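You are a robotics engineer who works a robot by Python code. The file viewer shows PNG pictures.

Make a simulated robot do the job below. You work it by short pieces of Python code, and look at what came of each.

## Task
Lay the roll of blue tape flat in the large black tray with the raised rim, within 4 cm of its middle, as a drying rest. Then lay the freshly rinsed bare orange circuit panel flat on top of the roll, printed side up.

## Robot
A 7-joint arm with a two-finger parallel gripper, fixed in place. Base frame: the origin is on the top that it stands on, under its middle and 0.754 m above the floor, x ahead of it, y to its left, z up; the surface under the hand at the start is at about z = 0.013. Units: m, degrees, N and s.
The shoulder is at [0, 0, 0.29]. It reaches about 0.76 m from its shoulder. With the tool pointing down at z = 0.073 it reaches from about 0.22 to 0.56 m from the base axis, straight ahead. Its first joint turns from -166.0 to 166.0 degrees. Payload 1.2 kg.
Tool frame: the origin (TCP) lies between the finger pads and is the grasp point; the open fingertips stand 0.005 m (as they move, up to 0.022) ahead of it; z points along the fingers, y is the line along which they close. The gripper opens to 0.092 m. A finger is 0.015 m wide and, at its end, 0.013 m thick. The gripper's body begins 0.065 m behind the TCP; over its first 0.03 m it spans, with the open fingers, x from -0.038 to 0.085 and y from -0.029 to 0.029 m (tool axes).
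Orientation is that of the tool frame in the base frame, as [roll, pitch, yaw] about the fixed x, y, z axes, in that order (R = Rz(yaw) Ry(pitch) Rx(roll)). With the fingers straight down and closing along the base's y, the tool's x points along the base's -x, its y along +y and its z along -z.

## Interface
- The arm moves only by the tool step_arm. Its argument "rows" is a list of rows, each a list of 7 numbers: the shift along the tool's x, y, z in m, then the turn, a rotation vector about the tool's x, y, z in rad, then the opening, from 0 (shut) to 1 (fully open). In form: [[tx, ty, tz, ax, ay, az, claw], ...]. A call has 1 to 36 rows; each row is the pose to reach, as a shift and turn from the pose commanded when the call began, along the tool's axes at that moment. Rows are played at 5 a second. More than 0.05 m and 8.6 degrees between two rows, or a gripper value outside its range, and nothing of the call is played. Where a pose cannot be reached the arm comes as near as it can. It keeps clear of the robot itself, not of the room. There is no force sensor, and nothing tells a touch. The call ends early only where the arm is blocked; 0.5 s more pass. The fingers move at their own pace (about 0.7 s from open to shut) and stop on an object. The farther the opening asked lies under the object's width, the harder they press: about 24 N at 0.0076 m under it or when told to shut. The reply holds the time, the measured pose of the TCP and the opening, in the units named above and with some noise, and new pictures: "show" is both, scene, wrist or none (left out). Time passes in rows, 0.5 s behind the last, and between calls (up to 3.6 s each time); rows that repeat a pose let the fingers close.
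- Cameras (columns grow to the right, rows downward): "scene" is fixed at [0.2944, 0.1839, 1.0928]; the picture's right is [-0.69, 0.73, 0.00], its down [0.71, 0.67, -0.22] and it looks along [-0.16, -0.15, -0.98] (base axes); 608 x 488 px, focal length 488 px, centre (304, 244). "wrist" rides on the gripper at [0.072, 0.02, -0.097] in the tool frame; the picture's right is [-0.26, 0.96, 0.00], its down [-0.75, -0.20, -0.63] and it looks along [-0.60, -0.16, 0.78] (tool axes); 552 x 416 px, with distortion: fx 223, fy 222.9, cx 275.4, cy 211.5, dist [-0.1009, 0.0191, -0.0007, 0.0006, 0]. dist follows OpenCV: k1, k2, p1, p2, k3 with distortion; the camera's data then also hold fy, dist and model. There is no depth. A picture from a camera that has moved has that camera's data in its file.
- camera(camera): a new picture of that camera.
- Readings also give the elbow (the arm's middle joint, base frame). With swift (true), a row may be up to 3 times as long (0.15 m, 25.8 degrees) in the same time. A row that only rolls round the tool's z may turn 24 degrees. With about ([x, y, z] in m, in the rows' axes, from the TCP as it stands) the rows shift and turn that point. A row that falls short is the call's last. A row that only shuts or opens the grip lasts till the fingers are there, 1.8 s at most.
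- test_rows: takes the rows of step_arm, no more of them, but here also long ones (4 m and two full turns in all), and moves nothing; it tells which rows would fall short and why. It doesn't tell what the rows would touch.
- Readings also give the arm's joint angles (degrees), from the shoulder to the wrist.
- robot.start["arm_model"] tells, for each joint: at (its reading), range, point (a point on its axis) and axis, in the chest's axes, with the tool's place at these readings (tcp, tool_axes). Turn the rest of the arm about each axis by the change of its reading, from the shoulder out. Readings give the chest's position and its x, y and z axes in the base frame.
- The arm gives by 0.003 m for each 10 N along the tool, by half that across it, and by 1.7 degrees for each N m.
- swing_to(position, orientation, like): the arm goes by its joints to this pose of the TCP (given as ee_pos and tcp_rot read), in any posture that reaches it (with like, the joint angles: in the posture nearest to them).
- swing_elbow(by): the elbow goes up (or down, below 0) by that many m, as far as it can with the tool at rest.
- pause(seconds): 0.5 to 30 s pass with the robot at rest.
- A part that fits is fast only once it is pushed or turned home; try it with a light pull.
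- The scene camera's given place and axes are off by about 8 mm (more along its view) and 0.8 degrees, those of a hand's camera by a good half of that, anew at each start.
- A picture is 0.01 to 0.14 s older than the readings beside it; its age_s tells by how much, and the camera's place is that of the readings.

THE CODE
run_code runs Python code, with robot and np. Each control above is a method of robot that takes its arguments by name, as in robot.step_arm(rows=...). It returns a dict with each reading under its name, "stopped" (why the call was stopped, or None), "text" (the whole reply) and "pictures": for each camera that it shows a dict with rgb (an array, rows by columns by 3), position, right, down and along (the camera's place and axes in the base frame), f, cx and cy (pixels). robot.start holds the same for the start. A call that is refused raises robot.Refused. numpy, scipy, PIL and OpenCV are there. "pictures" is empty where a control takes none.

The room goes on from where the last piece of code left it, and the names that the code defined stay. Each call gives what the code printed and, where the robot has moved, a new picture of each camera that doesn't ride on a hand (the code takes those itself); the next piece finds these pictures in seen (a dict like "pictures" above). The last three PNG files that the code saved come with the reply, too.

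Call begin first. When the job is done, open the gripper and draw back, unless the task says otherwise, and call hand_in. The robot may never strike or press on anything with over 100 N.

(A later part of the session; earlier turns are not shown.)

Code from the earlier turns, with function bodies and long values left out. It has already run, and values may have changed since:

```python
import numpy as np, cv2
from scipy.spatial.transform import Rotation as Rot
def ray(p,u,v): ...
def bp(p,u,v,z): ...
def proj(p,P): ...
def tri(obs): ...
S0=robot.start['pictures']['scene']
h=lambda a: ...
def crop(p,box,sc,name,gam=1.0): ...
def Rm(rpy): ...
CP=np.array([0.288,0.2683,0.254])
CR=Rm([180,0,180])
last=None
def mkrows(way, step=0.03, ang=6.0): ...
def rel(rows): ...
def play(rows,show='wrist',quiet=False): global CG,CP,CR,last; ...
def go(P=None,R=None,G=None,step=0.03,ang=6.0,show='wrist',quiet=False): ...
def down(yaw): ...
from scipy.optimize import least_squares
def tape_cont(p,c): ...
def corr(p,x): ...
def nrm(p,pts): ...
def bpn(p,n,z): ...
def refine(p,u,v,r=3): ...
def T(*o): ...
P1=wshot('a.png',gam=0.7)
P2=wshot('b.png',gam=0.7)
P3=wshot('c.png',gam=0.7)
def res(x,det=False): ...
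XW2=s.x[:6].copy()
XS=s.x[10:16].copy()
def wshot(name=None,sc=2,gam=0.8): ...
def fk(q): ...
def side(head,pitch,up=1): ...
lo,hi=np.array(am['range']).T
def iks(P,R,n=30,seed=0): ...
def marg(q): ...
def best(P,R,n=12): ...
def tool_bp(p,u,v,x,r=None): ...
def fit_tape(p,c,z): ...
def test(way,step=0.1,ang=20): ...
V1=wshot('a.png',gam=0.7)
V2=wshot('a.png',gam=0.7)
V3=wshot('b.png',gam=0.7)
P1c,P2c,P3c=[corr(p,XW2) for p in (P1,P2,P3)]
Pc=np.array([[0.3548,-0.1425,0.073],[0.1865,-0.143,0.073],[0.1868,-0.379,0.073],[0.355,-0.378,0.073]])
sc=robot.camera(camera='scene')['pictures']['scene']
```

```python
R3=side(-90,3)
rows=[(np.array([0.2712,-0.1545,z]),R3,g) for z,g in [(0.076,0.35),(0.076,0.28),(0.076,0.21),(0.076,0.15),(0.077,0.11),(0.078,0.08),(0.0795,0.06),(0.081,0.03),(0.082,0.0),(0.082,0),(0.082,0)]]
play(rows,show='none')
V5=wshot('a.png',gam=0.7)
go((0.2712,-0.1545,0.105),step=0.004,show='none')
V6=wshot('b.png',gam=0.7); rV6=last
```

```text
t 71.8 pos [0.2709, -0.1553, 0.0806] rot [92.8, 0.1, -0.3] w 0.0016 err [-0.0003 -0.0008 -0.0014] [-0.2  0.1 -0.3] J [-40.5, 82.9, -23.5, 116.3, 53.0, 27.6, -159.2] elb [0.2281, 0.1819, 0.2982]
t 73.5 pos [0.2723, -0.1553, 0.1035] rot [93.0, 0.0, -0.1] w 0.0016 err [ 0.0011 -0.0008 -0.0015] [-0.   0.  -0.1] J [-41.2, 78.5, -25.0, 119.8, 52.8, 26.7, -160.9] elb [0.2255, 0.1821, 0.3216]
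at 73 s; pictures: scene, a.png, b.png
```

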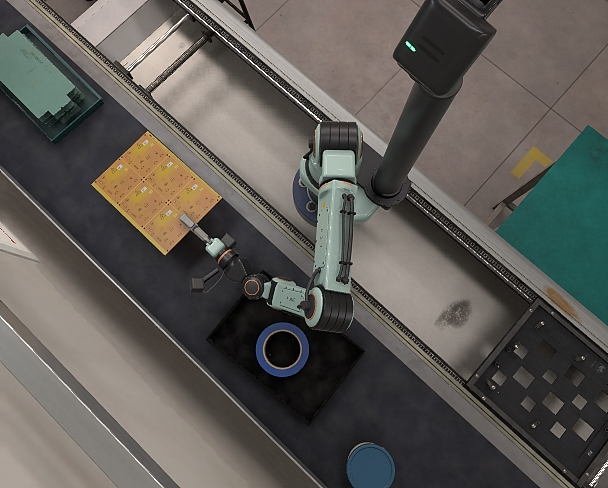

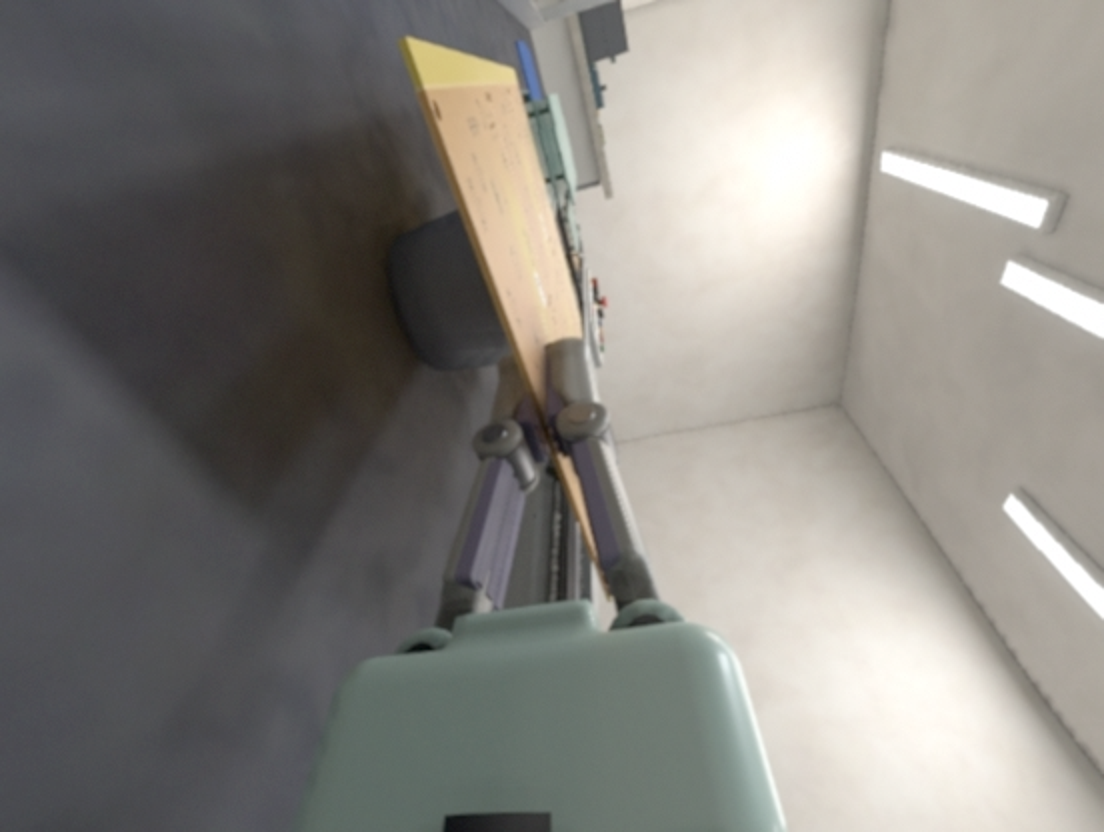

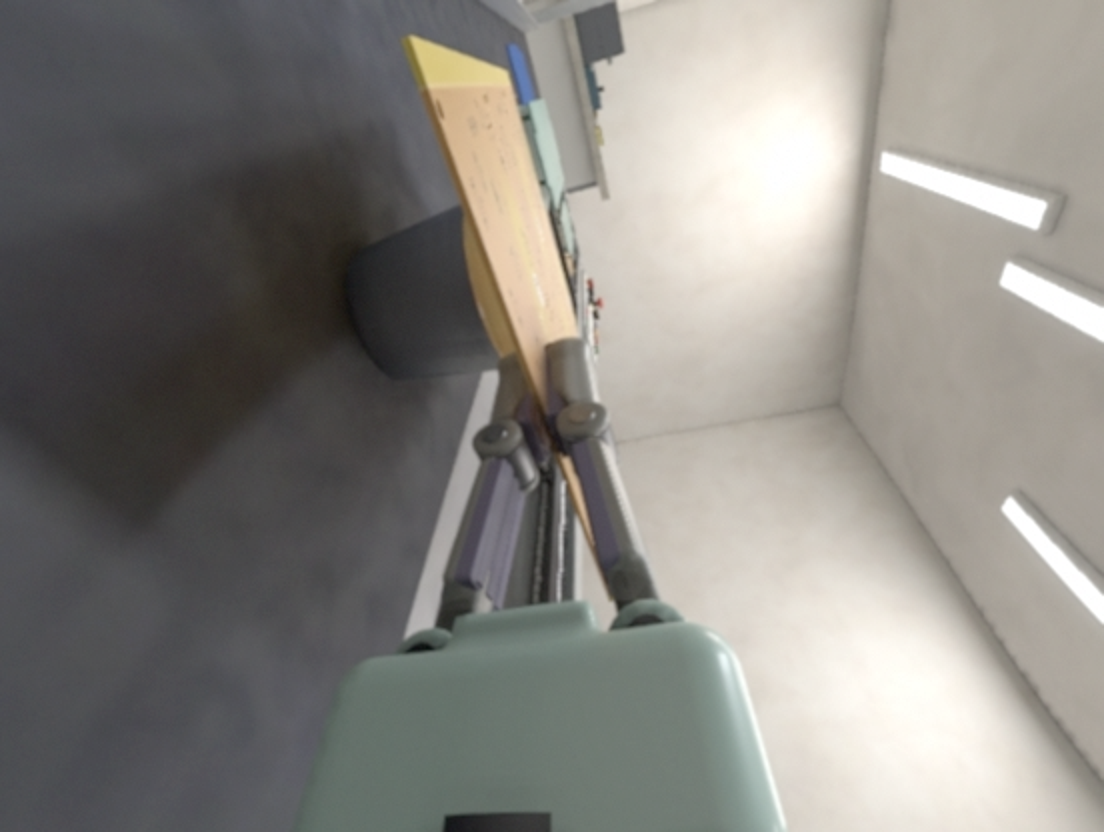

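```python
PT=np.array([[sx*0.0842,0,z] for sx in (1,-1) for z in (-0.012,0.224)])
def mk_path(keys,n):
    from scipy.interpolate import PchipInterpolator
    K=np.array(keys,float); f=PchipInterpolator(np.arange(len(K)),K)
    return [(k[:3],side(k[3],k[4]),0.0) for k in f(np.linspace(0,len(K)-1,n+1)[1:])]
keys=[(0.2712,-0.1545,0.105,-90,3),(0.271,-0.14,0.16,-86,10),(0.27,-0.09,0.27,-68,40),(0.28,-0.04,0.33,-35,72),(0.29,-0.01,0.335,10,80)]
keys2=[keys[-1],(0.30,0.0,0.325,52,72),(0.32,0.02,0.27,84,42),(0.33,0.055,0.17,94,14)]
path1=mk_path(keys,36); path2=mk_path(keys2,30)
q=np.array(last['joint angles'])
for i,(P,R,g) in enumerate(path1+path2):
    C=P+PT@R.T
    def f(x):
        p,r,_=fk(x);return np.r_[(p-P)*10,Rot.from_matrix(r@R.T).as_rotvec(),(x-q)*1e-4,(x-(lo+hi)/2)/(hi-lo)*3e-3]
    q=least_squares(f,np.clip(q,lo+.01,hi-.01),bounds=(lo,hi)).x
    if i%4==3: print(i,'x',C[:,0].min().round(3),C[:,0].max().round(3),'zmin',C[:,2].min().round(3),q.round(0),'wrist',fk(q)[2][5])
print(robot.test_rows(rows=rel(path1))['text'])
```

```text
3 x 0.187 0.359 zmin 0.105 [ -44.   74.  -27.  124.   51.   25. -161.] wrist [0.2679 0.0444 0.1378]
7 x 0.186 0.368 zmin 0.118 [ -47.   65.  -30.  130.   49.   22. -164.] wrist [0.2599 0.0509 0.18  ]
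11 x 0.186 0.384 zmin 0.128 [ -63.   56.  -50.  138.   31.   18. -172.] wrist [0.2449 0.0581 0.2496]
15 x 0.187 0.405 zmin 0.128 [ -57.  118. -143.  135.  -84.   24. -172.] wrist [0.2517 0.0741 0.3345]
19 x 0.193 0.416 zmin 0.122 [ -59.   90. -137.  122.  -84.   38. -172.] wrist [0.2719 0.0688 0.4264]
23 x 0.21 0.404 zmin 0.117 [ -59.   45. -112.  101.  -84.   61. -172.] wrist [0.3042 0.0113 0.5158]
27 x 0.235 0.379 zmin 0.116 [ -31.   19.  -58.   89.  -84.   83. -172.] wrist [ 0.3292 -0.0164  0.5373]
31 x 0.266 0.348 zmin 0.115 [  50.   31.   62.   86.  -84.  115. -160.] wrist [ 0.338  -0.0198  0.539 ]
35 x 0.273 0.343 zmin 0.114 [  51.   35.   67.   86.  -84.  115. -172.] wrist [ 0.3397 -0.0189  0.5382]
39 x 0.251 0.372 zmin 0.114 [  53.   40.   75.   86.  -84.  115. -172.] wrist [ 0.34   -0.0279  0.5344]
43 x 0.236 0.399 zmin 0.112 [  54.   47.   81.   87.  -84.  115. -172.] wrist [ 0.3438 -0.0397  0.5262]
47 x 0.229 0.418 zmin 0.111 [  54.   56.   87.   87.  -84.  115. -172.] wrist [ 0.3523 -0.0572  0.5097]
51 x 0.23 0.428 zmin 0.113 [  54.   70.   93.   86.  -84.  115. -172.] wrist [ 0.3714 -0.0893  0.4666]
55 x 0.235 0.421 zmin 0.12 [  52.   87.   99.   85.  -84.  115. -172.] wrist [ 0.3912 -0.1172  0.4013]
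59 x 0.241 0.41 zmin 0.122 [  50.  101.  102.   84.  -84.  115. -172.] wrist [ 0.4057 -0.128   0.3277]
63 x 0.232 0.413 zmin 0.119 [  49.  115.  104.   81.  -84.  115. -172.] wrist [ 0.4119 -0.1278  0.2413]
would fall short: row 13, 14, 15, 16, 17, 18, 19, 20, 21, 22, 23, 24, 25, 26, 27, 28, 29, 30, 31, 32, 33, 34, 35, 36 (row 13: joint 7 at its end (1 is at the shoulder); short by 0.012 m and 3.0 degrees; another posture of the arm reaches the last pose)
at 73 s; pictures: scene
```

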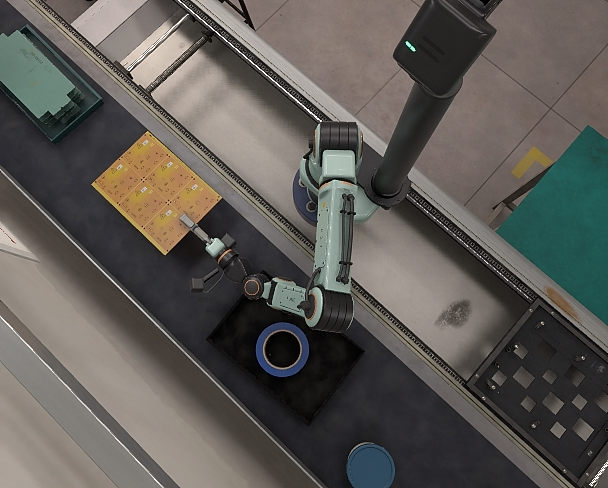

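```python
def sim(path,q,ev=4):
  for i,(P,R,g) in enumerate(path):
    C=P+PT@R.T
    def f(x):
        p,r,_=fk(x);return np.r_[(p-P)*10,Rot.from_matrix(r@R.T).as_rotvec(),(x-q)*2e-4,(x-(lo+hi)/2)/(hi-lo)*2e-3]
    s=least_squares(f,np.clip(q,lo+.01,hi-.01),bounds=(lo,hi));q=s.x
    if i%ev==ev-1: print(i,'x',C[:,0].min().round(3),C[:,0].max().round(3),'zmin',C[:,2].min().round(3),q.round(0),'wrist',fk(q)[2][5],np.abs(s.fun[:6]).max().round(4))
  return q
keys=[(0.2712,-0.1545,0.105,-90,3),(0.28,-0.13,0.16,-92,12),(0.295,-0.04,0.27,-100,45),(0.31,0.05,0.33,-120,78),(0.32,0.07,0.335,-165,90)]
keys2=[keys[-1],(0.32,0.05,0.33,-225,86),(0.325,0.04,0.28,-258,50),(0.33,0.055,0.17,-266,14)]
path1=mk_path(keys,36); path2=mk_path(keys2,30)
sim(path1+path2,np.array(last['joint angles']))
print(robot.test_rows(rows=rel(path1))['text'])
def maxstep(path):
    P=[CP]+[p[0] for p in path];R=[CR]+[p[1] for p in path]
    return max(np.linalg.norm(P[i+1]-P[i]) for i in range(len(path))),max(np.degrees(Rot.from_matrix(R[i].T@R[i+1]).magnitude()) for i in range(len(path)))
print(maxstep(path1+path2))
```

```text
3 x 0.188 0.359 zmin 0.103 [ -42.   73.  -26.  122.   52.   27. -163.] wrist [0.2761 0.0467 0.1396] 0.0
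7 x 0.188 0.363 zmin 0.111 [ -44.   63.  -28.  125.   51.   28. -169.] wrist [0.2843 0.0584 0.1857] 0.0
11 x 0.187 0.369 zmin 0.116 [ -66.   64.  -62.  126.   17.   38. -172.] wrist [0.2963 0.0759 0.2595] 0.0003
15 x 0.184 0.376 zmin 0.114 [ -75.   60.  -89.  119.  -12.   54. -172.] wrist [0.3122 0.0933 0.3645] 0.0
19 x 0.186 0.382 zmin 0.109 [ -76.   43.  -89.  109.  -16.   69. -164.] wrist [0.325  0.0973 0.4422] 0.0
23 x 0.198 0.385 zmin 0.109 [ -72.   23.  -75.  101.  -16.   79. -146.] wrist [0.3309 0.093  0.5004] 0.0
27 x 0.219 0.383 zmin 0.11 [ -58.   13.  -55.   98.  -17.   80. -127.] wrist [0.3301 0.0822 0.5222] 0.0001
31 x 0.254 0.369 zmin 0.11 [ -47.    9.  -43.   99.  -20.   76. -105.] wrist [0.3249 0.0723 0.5278] 0.0
35 x 0.298 0.342 zmin 0.111 [-44.   8. -38. 100. -17.  74. -83.] wrist [0.32   0.07   0.5292] 0.0
39 x 0.299 0.339 zmin 0.11 [-39.   7. -34. 100. -16.  74. -57.] wrist [0.3224 0.0601 0.5283] 0.0
43 x 0.262 0.37 zmin 0.108 [-30.   8. -28.  99. -21.  75. -32.] wrist [0.3274 0.0477 0.5257] 0.0001
47 x 0.235 0.389 zmin 0.104 [-16.  10. -20.  98. -36.  74.  -5.] wrist [0.3356 0.0267 0.5184] 0.0001
51 x 0.212 0.403 zmin 0.1 [  8.  18.  -6.  96. -65.  67.  25.] wrist [ 0.3503 -0.0286  0.4855] 0.0001
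55 x 0.213 0.409 zmin 0.108 [ 19.  26.  -3. 100. -76.  55.  30.] wrist [ 0.3512 -0.0832  0.4284] 0.0
59 x 0.22 0.412 zmin 0.114 [ 25.  35.  -3. 104. -80.  46.  25.] wrist [ 0.3474 -0.1154  0.3571] 0.0
63 x 0.229 0.414 zmin 0.116 [ 29.  50.  -1. 105. -83.  38.  17.] wrist [ 0.3431 -0.1323  0.2663] 0.0
every row is in reach
(np.float64(0.018334413269437518), np.float64(7.250427625184306))
at 73 s; pictures: scene
```

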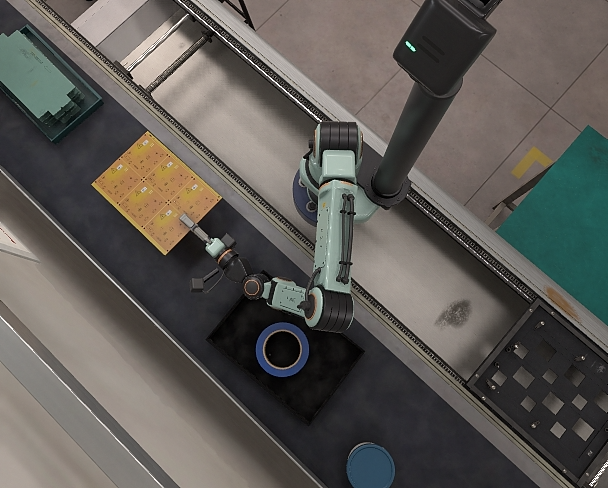

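```python
Sc=corr(S0,XS)
print('bar',[bp(Sc,0,300,z) for z in (0.4,0.5,0.6,0.7)])
def mk_path(keys,n):
    from scipy.interpolate import PchipInterpolator
    K=np.array(keys,float); f=PchipInterpolator(np.arange(len(K)),K)
    return [(k[:3],side(k[3],k[4])@Rot.from_euler('z',k[5],degrees=True).as_matrix(),0.0) for k in f(np.linspace(0,len(K)-1,n+1)[1:])]
keys=[(0.2712,-0.1545,0.105,-90,3,0),(0.28,-0.12,0.175,-91,14,8),(0.295,-0.02,0.28,-98,45,16),(0.31,0.06,0.335,-120,78,10),(0.32,0.07,0.335,-165,90,0)]
path1=mk_path(keys,54)
sim(path1,np.array(last['joint angles']),6); print(maxstep(path1))
t=robot.test_rows(rows=rel(path1[1::2]))['text']; print(t)
if 'every row' in t:
    play(path1[:27],show='none'); wshot('a.png')
```

```text
bar [array([ 0.5402, -0.1664,  0.4   ]), array([ 0.505 , -0.1145,  0.5   ]), array([ 0.4697, -0.0626,  0.6   ]), array([ 0.4345, -0.0107,  0.7   ])]
5 x 0.19 0.359 zmin 0.104 [ -43.   71.  -26.  124.   52.   26. -161.] wrist [0.2752 0.0494 0.1507] 0.0
11 x 0.192 0.362 zmin 0.108 [ -45.   59.  -28.  127.   51.   29. -164.] wrist [0.2815 0.0659 0.2055] 0.0
17 x 0.194 0.367 zmin 0.11 [ -49.   43.  -31.  126.   52.   36. -171.] wrist [0.2917 0.0884 0.2812] 0.0
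23 x 0.194 0.372 zmin 0.107 [ -72.   38.  -63.  118.   30.   56. -172.] wrist [0.3071 0.1123 0.3776] 0.0
29 x 0.196 0.376 zmin 0.105 [ -73.   29.  -65.  107.   28.   71. -170.] wrist [0.3212 0.1177 0.4509] 0.0
35 x 0.207 0.378 zmin 0.11 [ -65.   18.  -54.   98.   22.   81. -157.] wrist [0.33   0.1083 0.5075] 0.0
41 x 0.228 0.375 zmin 0.112 [ -45.   11.  -33.   97.    9.   81. -133.] wrist [0.3302 0.0905 0.5262] 0.0001
47 x 0.26 0.363 zmin 0.111 [ -31.    8.  -21.   99.   -5.   77. -108.] wrist [0.3249 0.0747 0.5289] 0.0
53 x 0.298 0.342 zmin 0.111 [-27.   6. -18. 100.  -7.  74. -89.] wrist [0.32   0.07   0.5292] 0.0
(np.float64(0.012294403670031437), np.float64(3.267426695039167))
every row is in reach
t 79.3 pos [0.2946, -0.0205, 0.2799] rot [135.9, -11.2, -19.4] w 0.0016 err [-0.0004 -0.0005 -0.0001] [-0.2  0.1  0. ] J [-73.3, 33.4, -64.0, 112.3, 30.7, 63.9, -173.0] elb [0.0747, 0.1563, 0.5223]
at 79 s; pictures: scene, a.png
```

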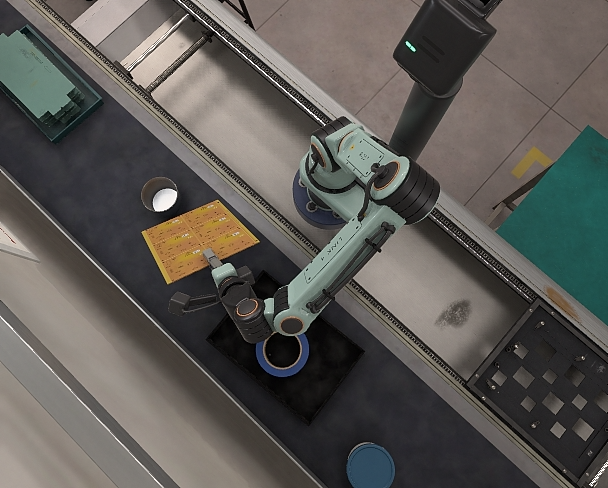

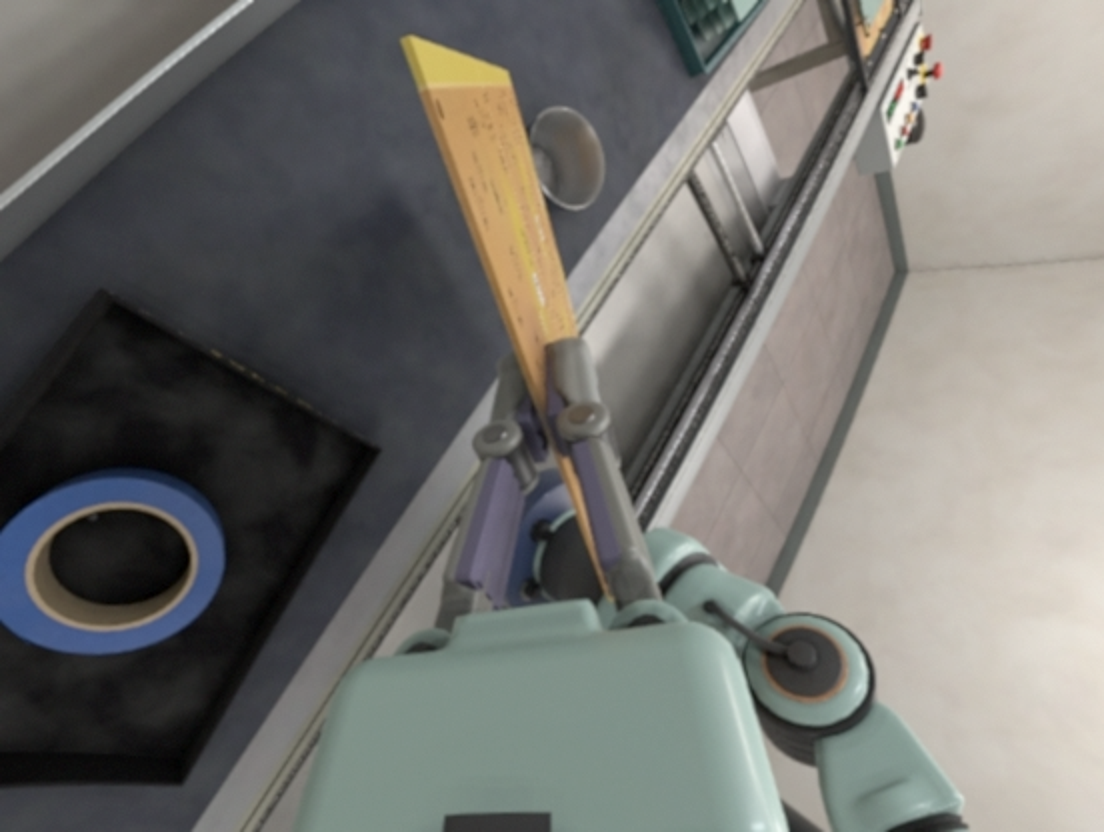

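```python
S2=seen['scene']; 
print('cup top',[bp(Sc,u,v,0.0726) for u,v in [(141.5,194),(177.5,194),(159.5,177),(159.5,212)]])
play(path1[27:],show='none'); wshot('a.png')
keys2=[keys[-1],(0.32,0.05,0.33,-225,86,0),(0.325,0.04,0.28,-258,50,0),(0.33,0.055,0.17,-266,14,0)]
path2=mk_path(keys2,48)
print(maxstep(path2))
print(robot.test_rows(rows=rel(path2[1::2]))['text'])
```

```text
cup top [array([ 0.2973, -0.2882,  0.0726]), array([ 0.2441, -0.2307,  0.0726]), array([ 0.2437, -0.2876,  0.0726]), array([ 0.2989, -0.23  ,  0.0726])]
t 85.3 pos [0.3209, 0.0695, 0.333] rot [-179.8, 0.1, -75.2] w 0.0016 err [ 0.0009 -0.0005 -0.002 ] [ 0.1 -0.2 -0.2] J [-30.6, 6.3, -21.7, 100.0, -8.7, 73.8, -87.4] elb [0.0556, 0.0216, 0.5754]
(np.float64(0.008840555816615987), np.float64(4.555406499021536))
every row is in reach
at 85 s; pictures: scene, a.png
```

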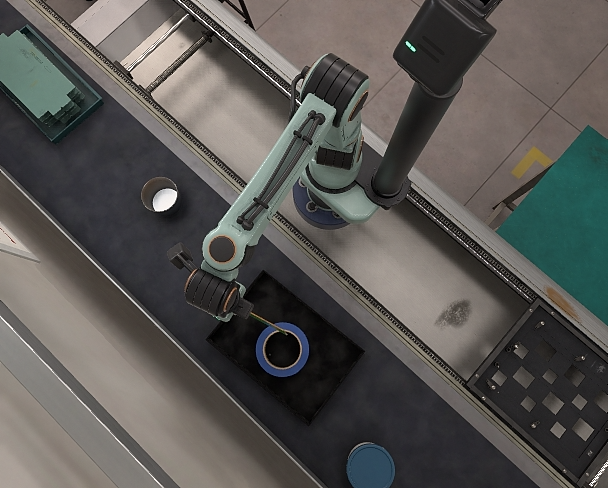

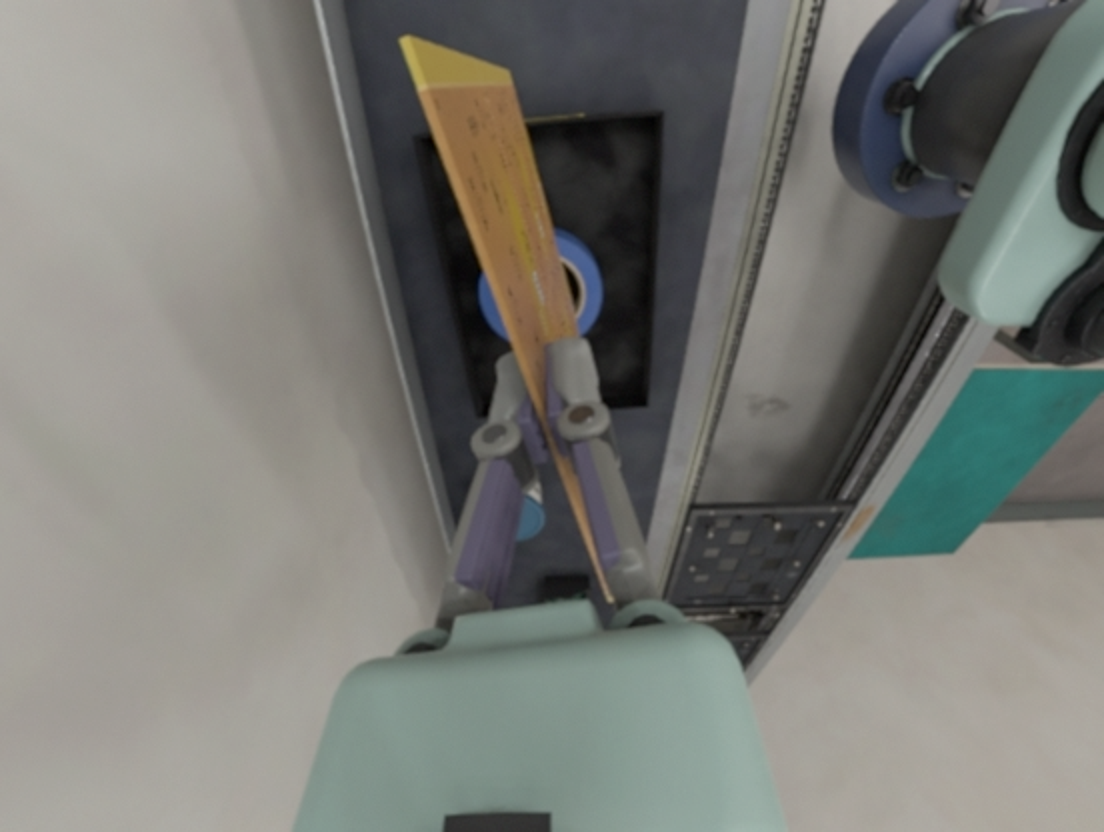

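```python
play(path2[:24],show='none',quiet=True); play(path2[24:],show='none')
V7=wshot('a.png',gam=0.7); rV7=last
print(fk(last['joint angles'])[2][3:])
sc=robot.camera(camera='scene')['pictures']['scene']
crop(sc,(130,170,400,440),4,'b.png',0.7)
```

```text
t 95.6 pos [0.33, 0.0544, 0.1703] rot [104.2, 0.2, -176.0] w 0.0016 err [ 0.     -0.0006  0.0003] [-0.2 -0.2 -0. ] J [41.9, 59.9, 17.8, 104.0, -70.0, 43.3, 9.5] elb [0.2043, -0.1686, 0.4126]
[[ 0.2036 -0.1703  0.4101]
 [ 0.31   -0.1767  0.2199]
 [ 0.3436 -0.1347  0.2164]
 [ 0.3388 -0.067   0.1992]]
at 96 s; pictures: scene, a.png, b.png
```

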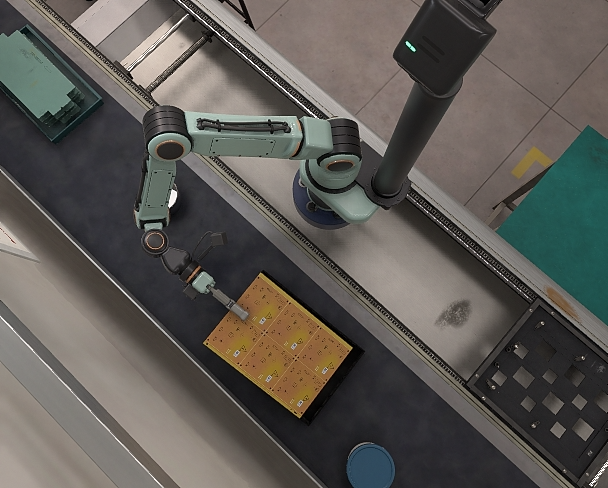

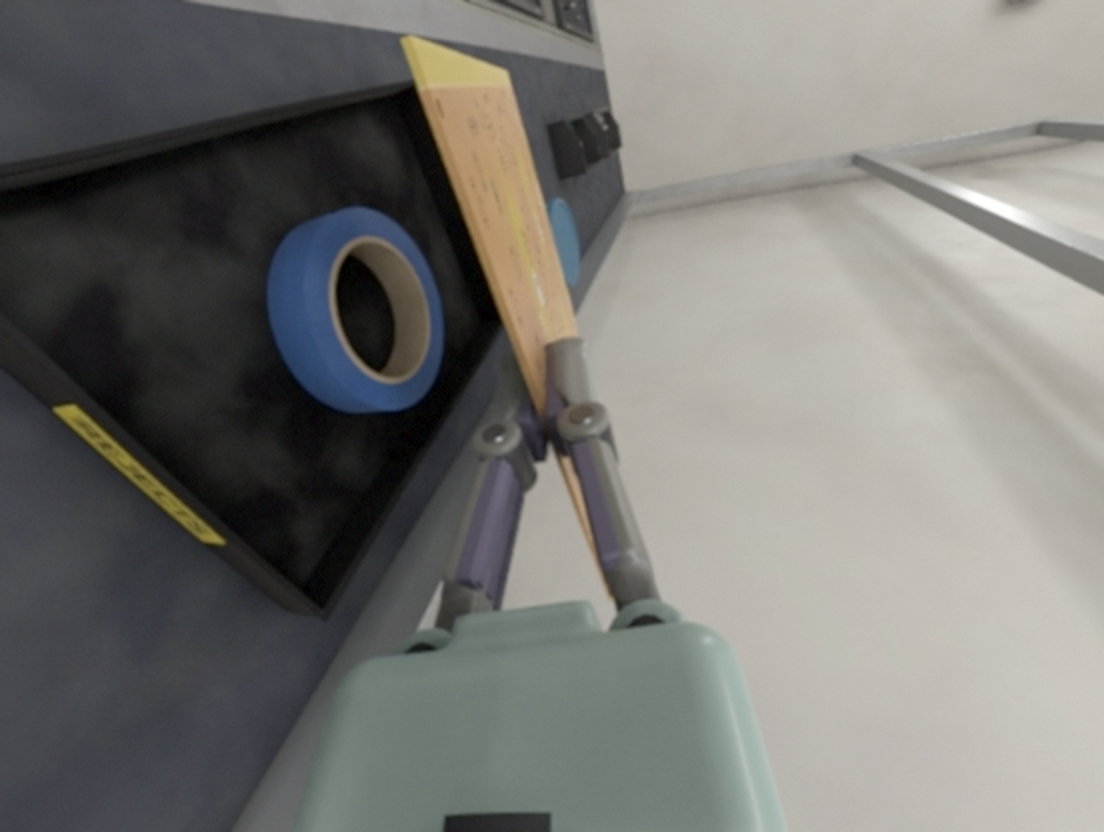

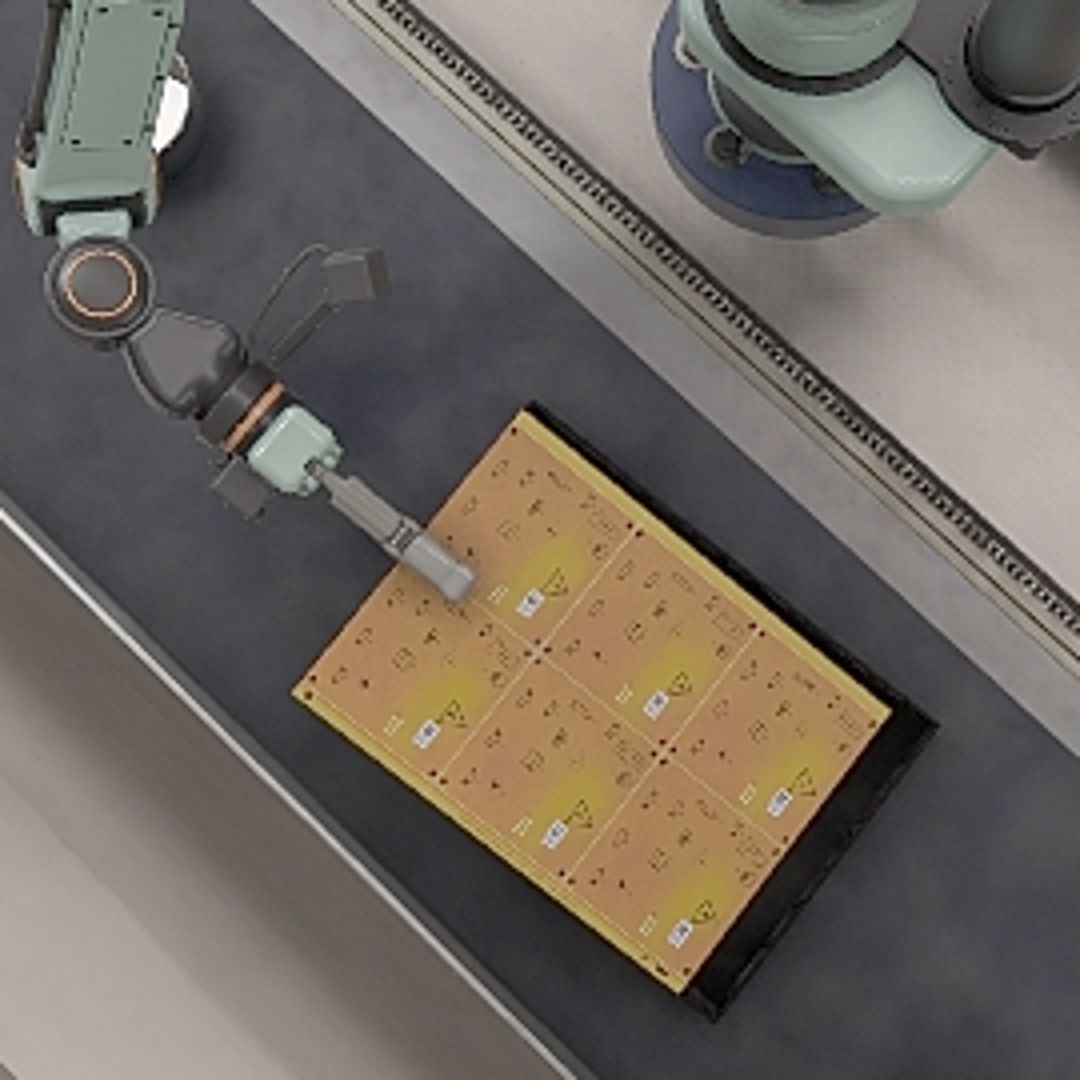

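```python
R7=Rm(rV7['tcp_rot']);p7=np.array(rV7['ee_pos'])
def sp(u,v,x0=130,y0=170,k=4): return (x0+(u+.5)/k-.5,y0+(v+.5)/k-.5)
loc=np.array([[0.0842,0,0],[-0.0842,0,0],[0.0842,0,0.236],[-0.0842,0,0.236],[0,0,0.0787],[0,0,0.1573]])
so=np.array([sp(523,407),sp(291,690),sp(892,712),sp(682,995),sp(538,654),sp(661,754)])
wo=np.array([[h(409),h(36)],[h(613),h(600)],[h(510),h(70)]])
def pan(x): return (loc@Rot.from_rotvec(x[3:6]).as_matrix().T+x[:3])
def f(x):
    W=pan(x)@R7.T+p7
    return np.r_[(proj(Sc,W)-so).ravel(),(proj(V7,W[:3])-wo).ravel()]
s=least_squares(f,[0,0.0008,-0.012,0,0,0]);print(s.x[:3],np.degrees(s.x[3:]),s.fun.round(1));print(pan(s.x))
print('tray in scene',[bp(Sc,*sp(u,v),0.0365) for u,v in [(531,400),(940,721),(716,1024)]])
TC=np.array([0.3209,0.161,0]); U=np.array([-0.0744,0.9972,0]); Lx=np.array([0.9972,0.0744,0]); HD=94.27
print('tape',fit_tape(V7,(187,155),0.0395),fit_tape(V7,(187,155),0.038))
print('B',bp(V7,h(327),h(618),0.0365))
```

```text
[-0.0031 -0.0019 -0.0108] [ 0.6305  0.4569 -0.1939] [ 0.2  0.5  0.3  0.6  0.4  0.2 -0.3  0.3  0.2 -0.5  1.  -0.2 -0.  -0.
  0.   0.8 -0.2 -0.1]
[[ 0.0811 -0.0022 -0.0115]
 [-0.0873 -0.0016 -0.0102]
 [ 0.0829 -0.0048  0.2245]
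 [-0.0854 -0.0042  0.2258]
 [-0.0025 -0.0028  0.0679]
 [-0.0019 -0.0036  0.1464]]
tray in scene [array([0.2369, 0.0141, 0.0365]), array([0.2141, 0.2909, 0.0365]), array([0.4057, 0.3067, 0.0365])]
tape (array([0.3307, 0.1611, 0.0416]), np.float64(7.278602237851746e-05)) (array([0.3312, 0.1628, 0.042 ]), np.float64(7.342620990513553e-05))
B [0.4268 0.0299 0.0365]
at 96 s; pictures: none, as the robot has not moved
```

```python
def ztip(w): return 0.022-0.0015*(w/0.046)**2
LAT=0.0
def pose(Es,Ez,d,th,w,away=0.0):
    R=side(HD,th); E=TC+U*Es+Lx*LAT+[0,0,Ez]
    Q=np.array([0,-w/2+away,ztip(w)-d])
    return E-R@Q,R
P,R=pose(-0.108,0.084,0.033,8,0.0016); print(P)
test([(P,R,0)])
go(P,R,0,step=0.008,ang=1,show='none')
V8=wshot('a.png',gam=0.6)
print(fk(last['joint angles'])[2][3:])
sc=robot.camera(camera='scene')['pictures']['scene']
crop(sc,(190,255,380,435),6,'b.png',0.55)
```

```text
[0.3281 0.0643 0.0833]
every row is in reach
t 98.3 pos [0.329, 0.0647, 0.0811] rot [98.0, -0.2, -175.9] w 0.0016 err [ 0.0009  0.0004 -0.0022] [-0.   0.2 -0.2] J [40.2, 79.5, 16.2, 93.1, -70.1, 44.0, 2.9] elb [0.2262, -0.1801, 0.3134]
[[ 0.2272 -0.181   0.3139]
 [ 0.3091 -0.1709  0.1121]
 [ 0.3436 -0.1295  0.1085]
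 [ 0.3385 -0.0604  0.0988]]
at 98 s; pictures: scene, a.png, b.png
```

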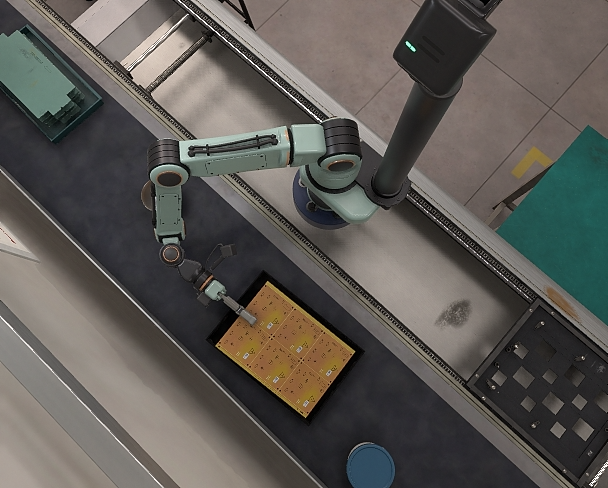

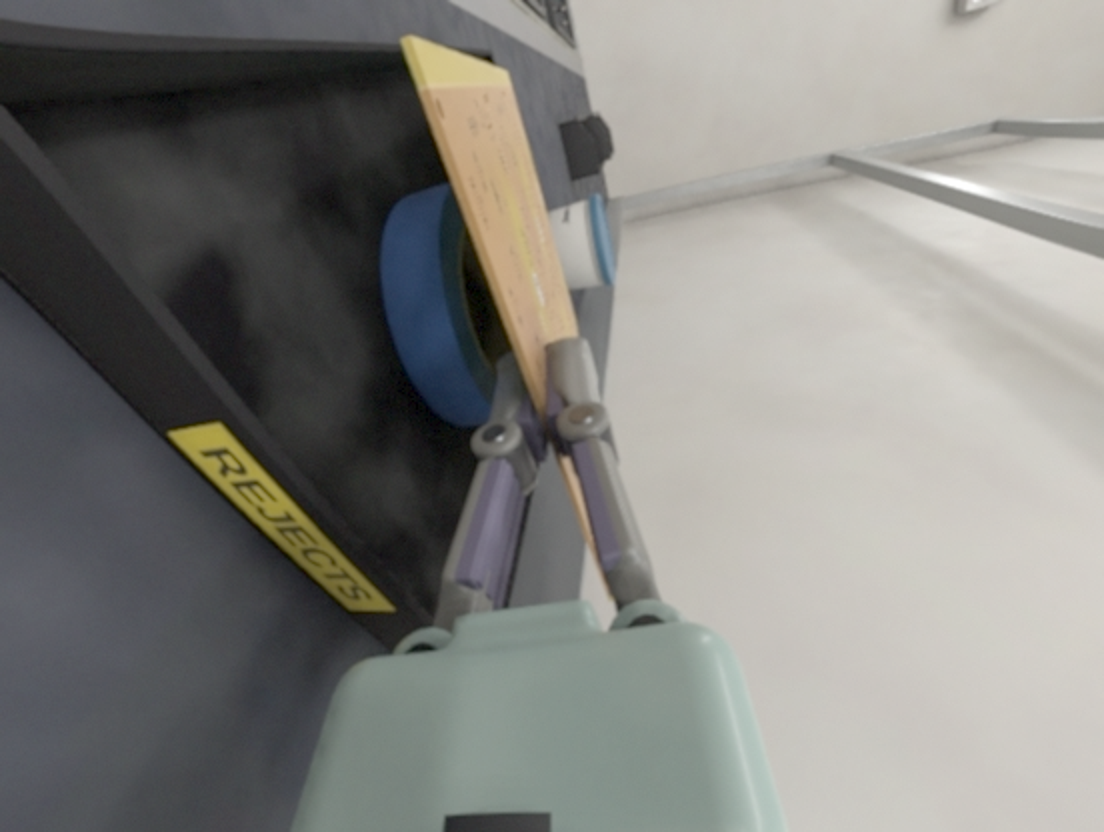

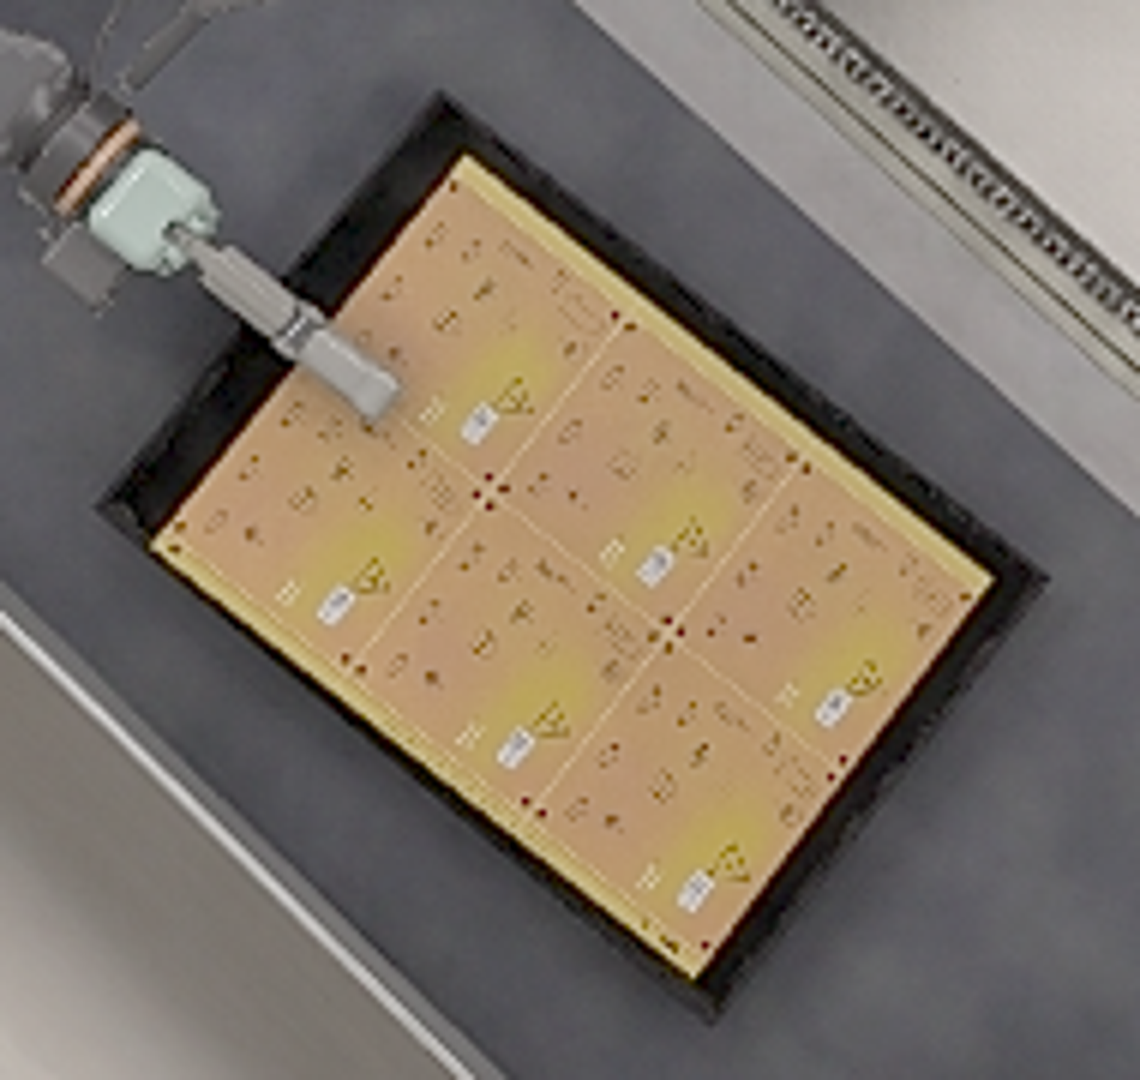

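```python
def tf(P): d=np.array(P)-TC; return np.array([d@U,d@Lx,d[2]])
s6=lambda u,v:sp(u,v,190,255,6)
for n,(u,v),z in [('pn-',(464,152),.083),('pn+',(150,545),.083),('pf-',(996,579),.047),('pf+',(694,979),.047),('A',(443,90),.0365),('B',(94,506),.0365),('D',(1050,577),.0365),('C',(712,1024),.0365)]:
    print(n,tf(bp(Sc,*s6(u,v),z)))
# release plan: (Es,Ez,d,pitch,w)
st=[(-0.108,0.066,0.033,8,0.0016),(-0.108,0.060,0.033,8,0.013),(-0.1085,0.059,0.033,22,0.026),(-0.1085,0.058,0.031,36,0.036),(-0.109,0.055,0.027,45,0.042),(-0.1095,0.0395,0.010,45,0.042)]
for a in st:
    P,R=pose(*a); w=a[4]
    lowtip=tf(P+R@[0,-w/2-0.013,ztip(w)]); lowj=tf(P+R@[0,-w/2-0.015,-0.021]); up=tf(P+R@[0,w/2,ztip(w)]); root=tf(P+R@[0,-0.029,-0.065])
    ztop=0.0395+(0.0563-up[0])*(a[1]-0.0395)/(0.0563-a[0])+0.0016
    zr=np.interp(-0.135,[root[0],lowj[0],lowtip[0]],[root[2],lowj[2],lowtip[2]])
    print(a,P,'lowtip',lowtip[[0,2]],'z over rim',round(zr,4),'upper gap',round(up[2]-ztop,4))
test([(*pose(*a),0) for a in st])
```

```text
pn- [-0.1115 -0.0807  0.083 ]
pn+ [-0.1098  0.0881  0.083 ]
pf- [ 0.1232 -0.0824  0.047 ]
pf+ [0.1232 0.0867 0.047 ]
A [-0.1385 -0.0962  0.0365]
B [-0.1406  0.0952  0.0365]
D [ 0.1385 -0.0954  0.0365]
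C [0.138  0.0954 0.0365]
(-0.108, 0.066, 0.033, 8, 0.0016) [0.3281 0.0643 0.0653] lowtip [-0.0771  0.0485] z over rim 0.0502 upper gap 0.0007
(-0.108, 0.06, 0.033, 8, 0.013) [0.328  0.0652 0.0649] lowtip [-0.0771  0.0425] z over rim 0.0461 upper gap 0.011
(-0.1085, 0.059, 0.033, 22, 0.026) [0.3278 0.0683 0.0668] lowtip [-0.0828  0.0346] z over rim 0.0532 upper gap 0.0149
(-0.1085, 0.058, 0.031, 36, 0.036) [0.3276 0.0714 0.0667] lowtip [-0.0911  0.0293] z over rim 0.06 upper gap 0.0145
(-0.109, 0.055, 0.027, 45, 0.042) [0.3276 0.0715 0.0654] lowtip [-0.0991  0.0267] z over rim 0.0617 upper gap 0.0136
(-0.1095, 0.0395, 0.01, 45, 0.042) [0.3285 0.059  0.062 ] lowtip [-0.1116  0.0232] z over rim 0.0445 upper gap 0.021
every row is in reach
at 98 s; pictures: scene
```

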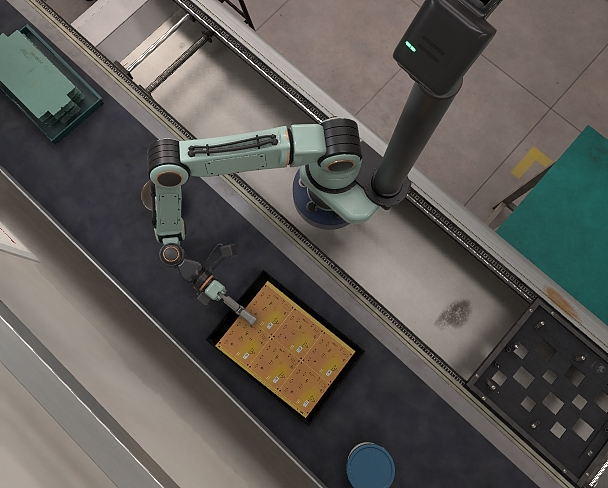

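```python
LAT=-0.001
P,R=pose(-0.108,0.067,0.033,8,0.0016)
go(P,R,0,step=0.003,show='none')
V9=wshot('a.png',gam=0.6)
play([(P,R,0.06)]*2+[(P,R,0.10)]*2+[(P,R,0.14)]*3,show='none')
V10=wshot('b.png',gam=0.6)
sc=robot.camera(camera='scene')['pictures']['scene']
crop(sc,(190,255,380,435),6,'c.png',0.55)
```

```text
t 99.9 pos [0.3276, 0.0648, 0.0653] rot [97.9, -0.2, -175.9] w 0.0016 err [ 0.0005  0.0006 -0.001 ] [ 0.1  0.2 -0.2] J [39.9, 82.4, 15.6, 90.9, -69.8, 44.3, 1.7] elb [0.2285, -0.1801, 0.2985]
t 101.7 pos [0.3277, 0.0647, 0.0651] rot [97.9, -0.3, -175.9] w 0.0129 err [ 0.0006  0.0005 -0.0012] [ 0.1  0.3 -0.2] J [40.0, 82.5, 15.7, 90.9, -69.8, 44.3, 1.8] elb [0.2296, -0.1819, 0.3004]
at 102 s; pictures: scene, a.png, b.png, c.png
```

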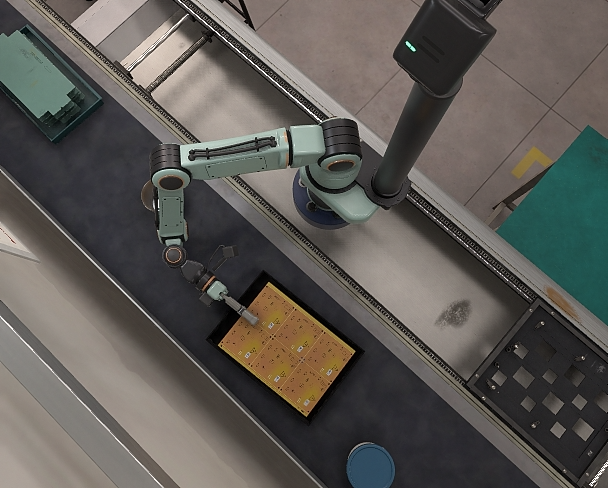

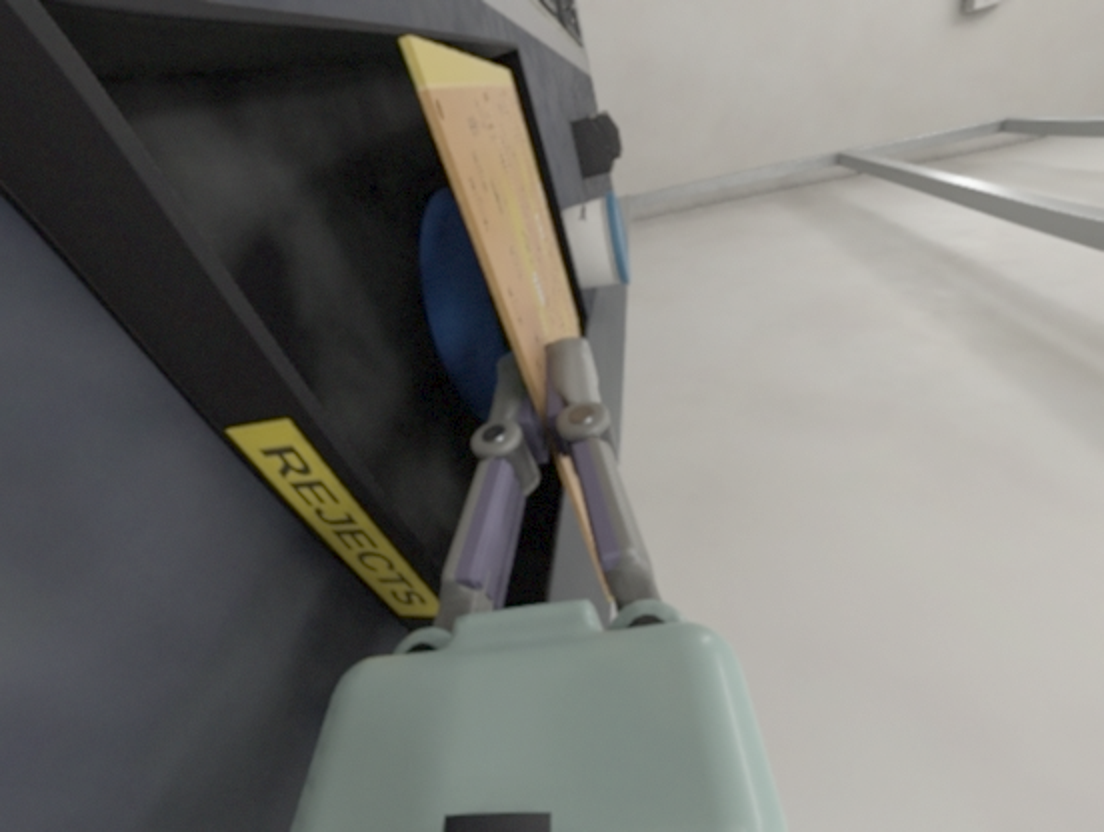

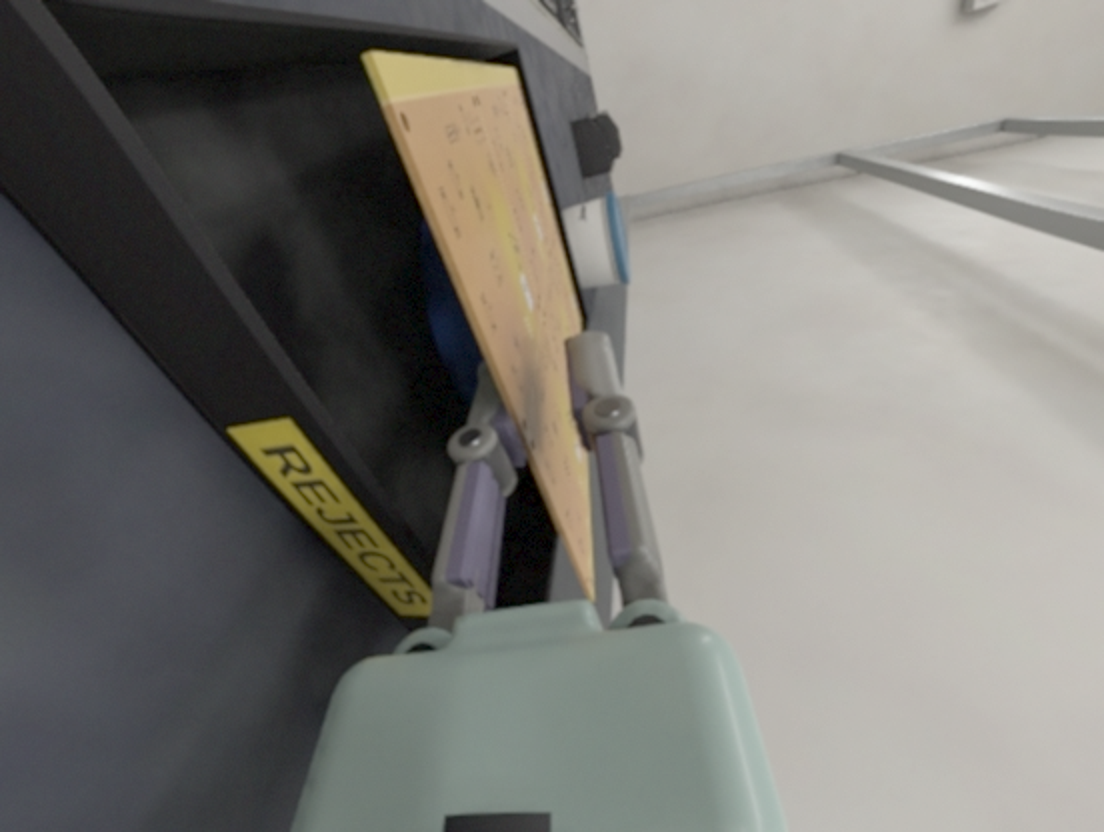

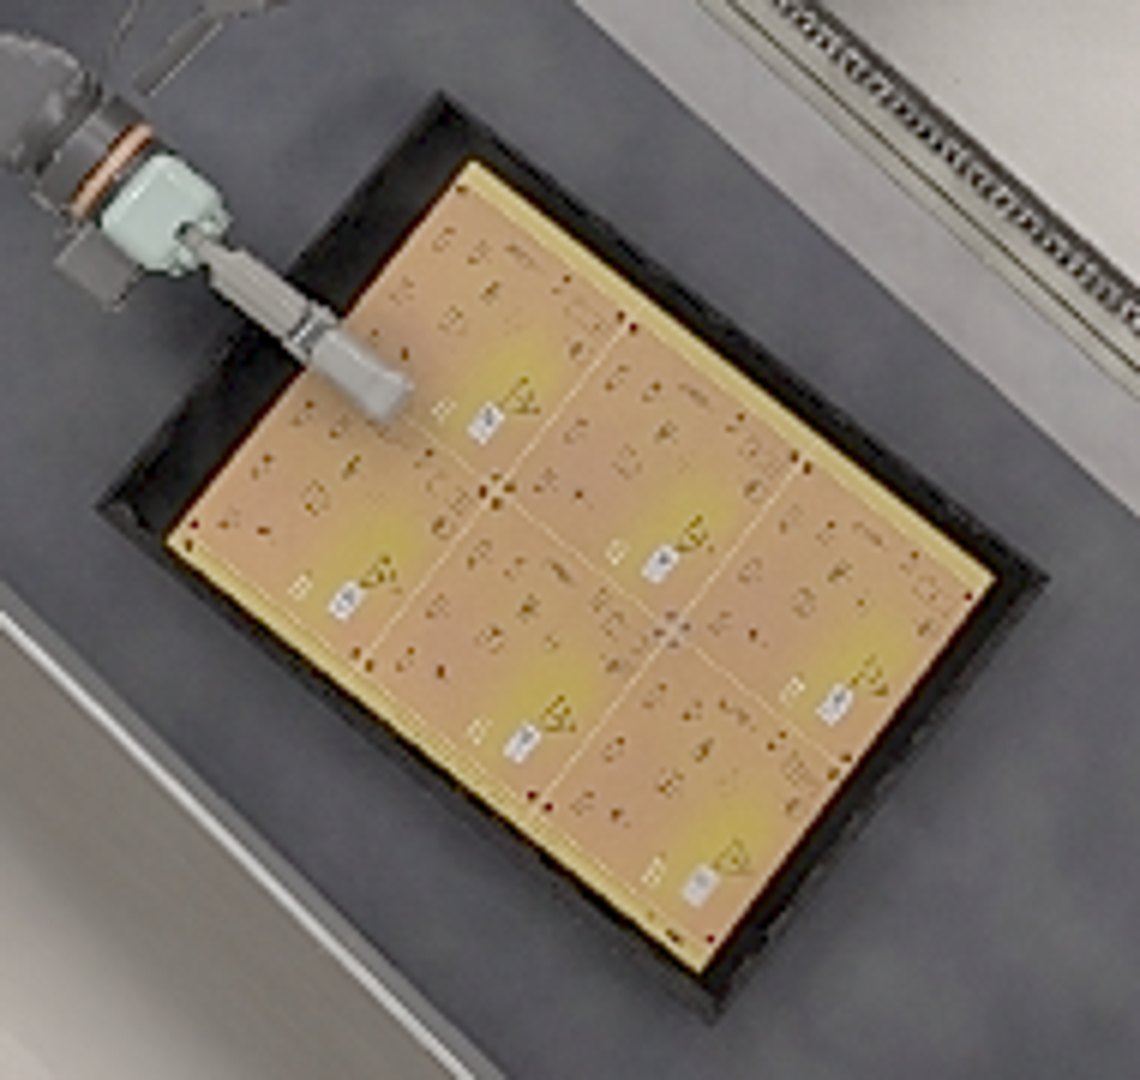

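```python
def stage(a,b,n):
    rows=[];a=np.array(a,float);b=np.array(b,float);wl=a[4]
    for t in np.linspace(0,1,n+1)[1:]:
        k=a+(b-a)*t
        if abs(k[4]-wl)>=0.0032 or t==1: wl=k[4]
        P,R=pose(*k); rows.append((P+[0,0,0.001],R,wl/0.092))
    return rows
play(stage(st[1],st[2],8)+stage(st[2],st[3],9),show='none')
V11=wshot('a.png',gam=0.6)
play(stage(st[3],st[4],6),show='none')
V12=wshot('b.png',gam=0.6)
sc=robot.camera(camera='scene')['pictures']['scene']
crop(sc,(190,255,380,435),6,'c.png',0.55)
```

```text
t 105.6 pos [0.3267, 0.0696, 0.0666] rot [126.1, -0.1, -176.0] w 0.0364 err [ 0.0001 -0.0017 -0.0011] [-0.1  0.1 -0.3] J [25.9, 58.5, 5.7, 109.3, -50.4, 29.8, -6.3] elb [0.2387, -0.1122, 0.4166]
t 107.6 pos [0.3253, 0.0709, 0.0655] rot [134.9, 0.0, -175.7] w 0.0421 err [-0.0013 -0.0005 -0.0009] [0.1 0.  0. ] J [20.6, 52.9, 3.8, 112.8, -43.5, 26.6, -6.1] elb [0.2353, -0.0852, 0.438]
at 108 s; pictures: scene, a.png, b.png, c.png
```

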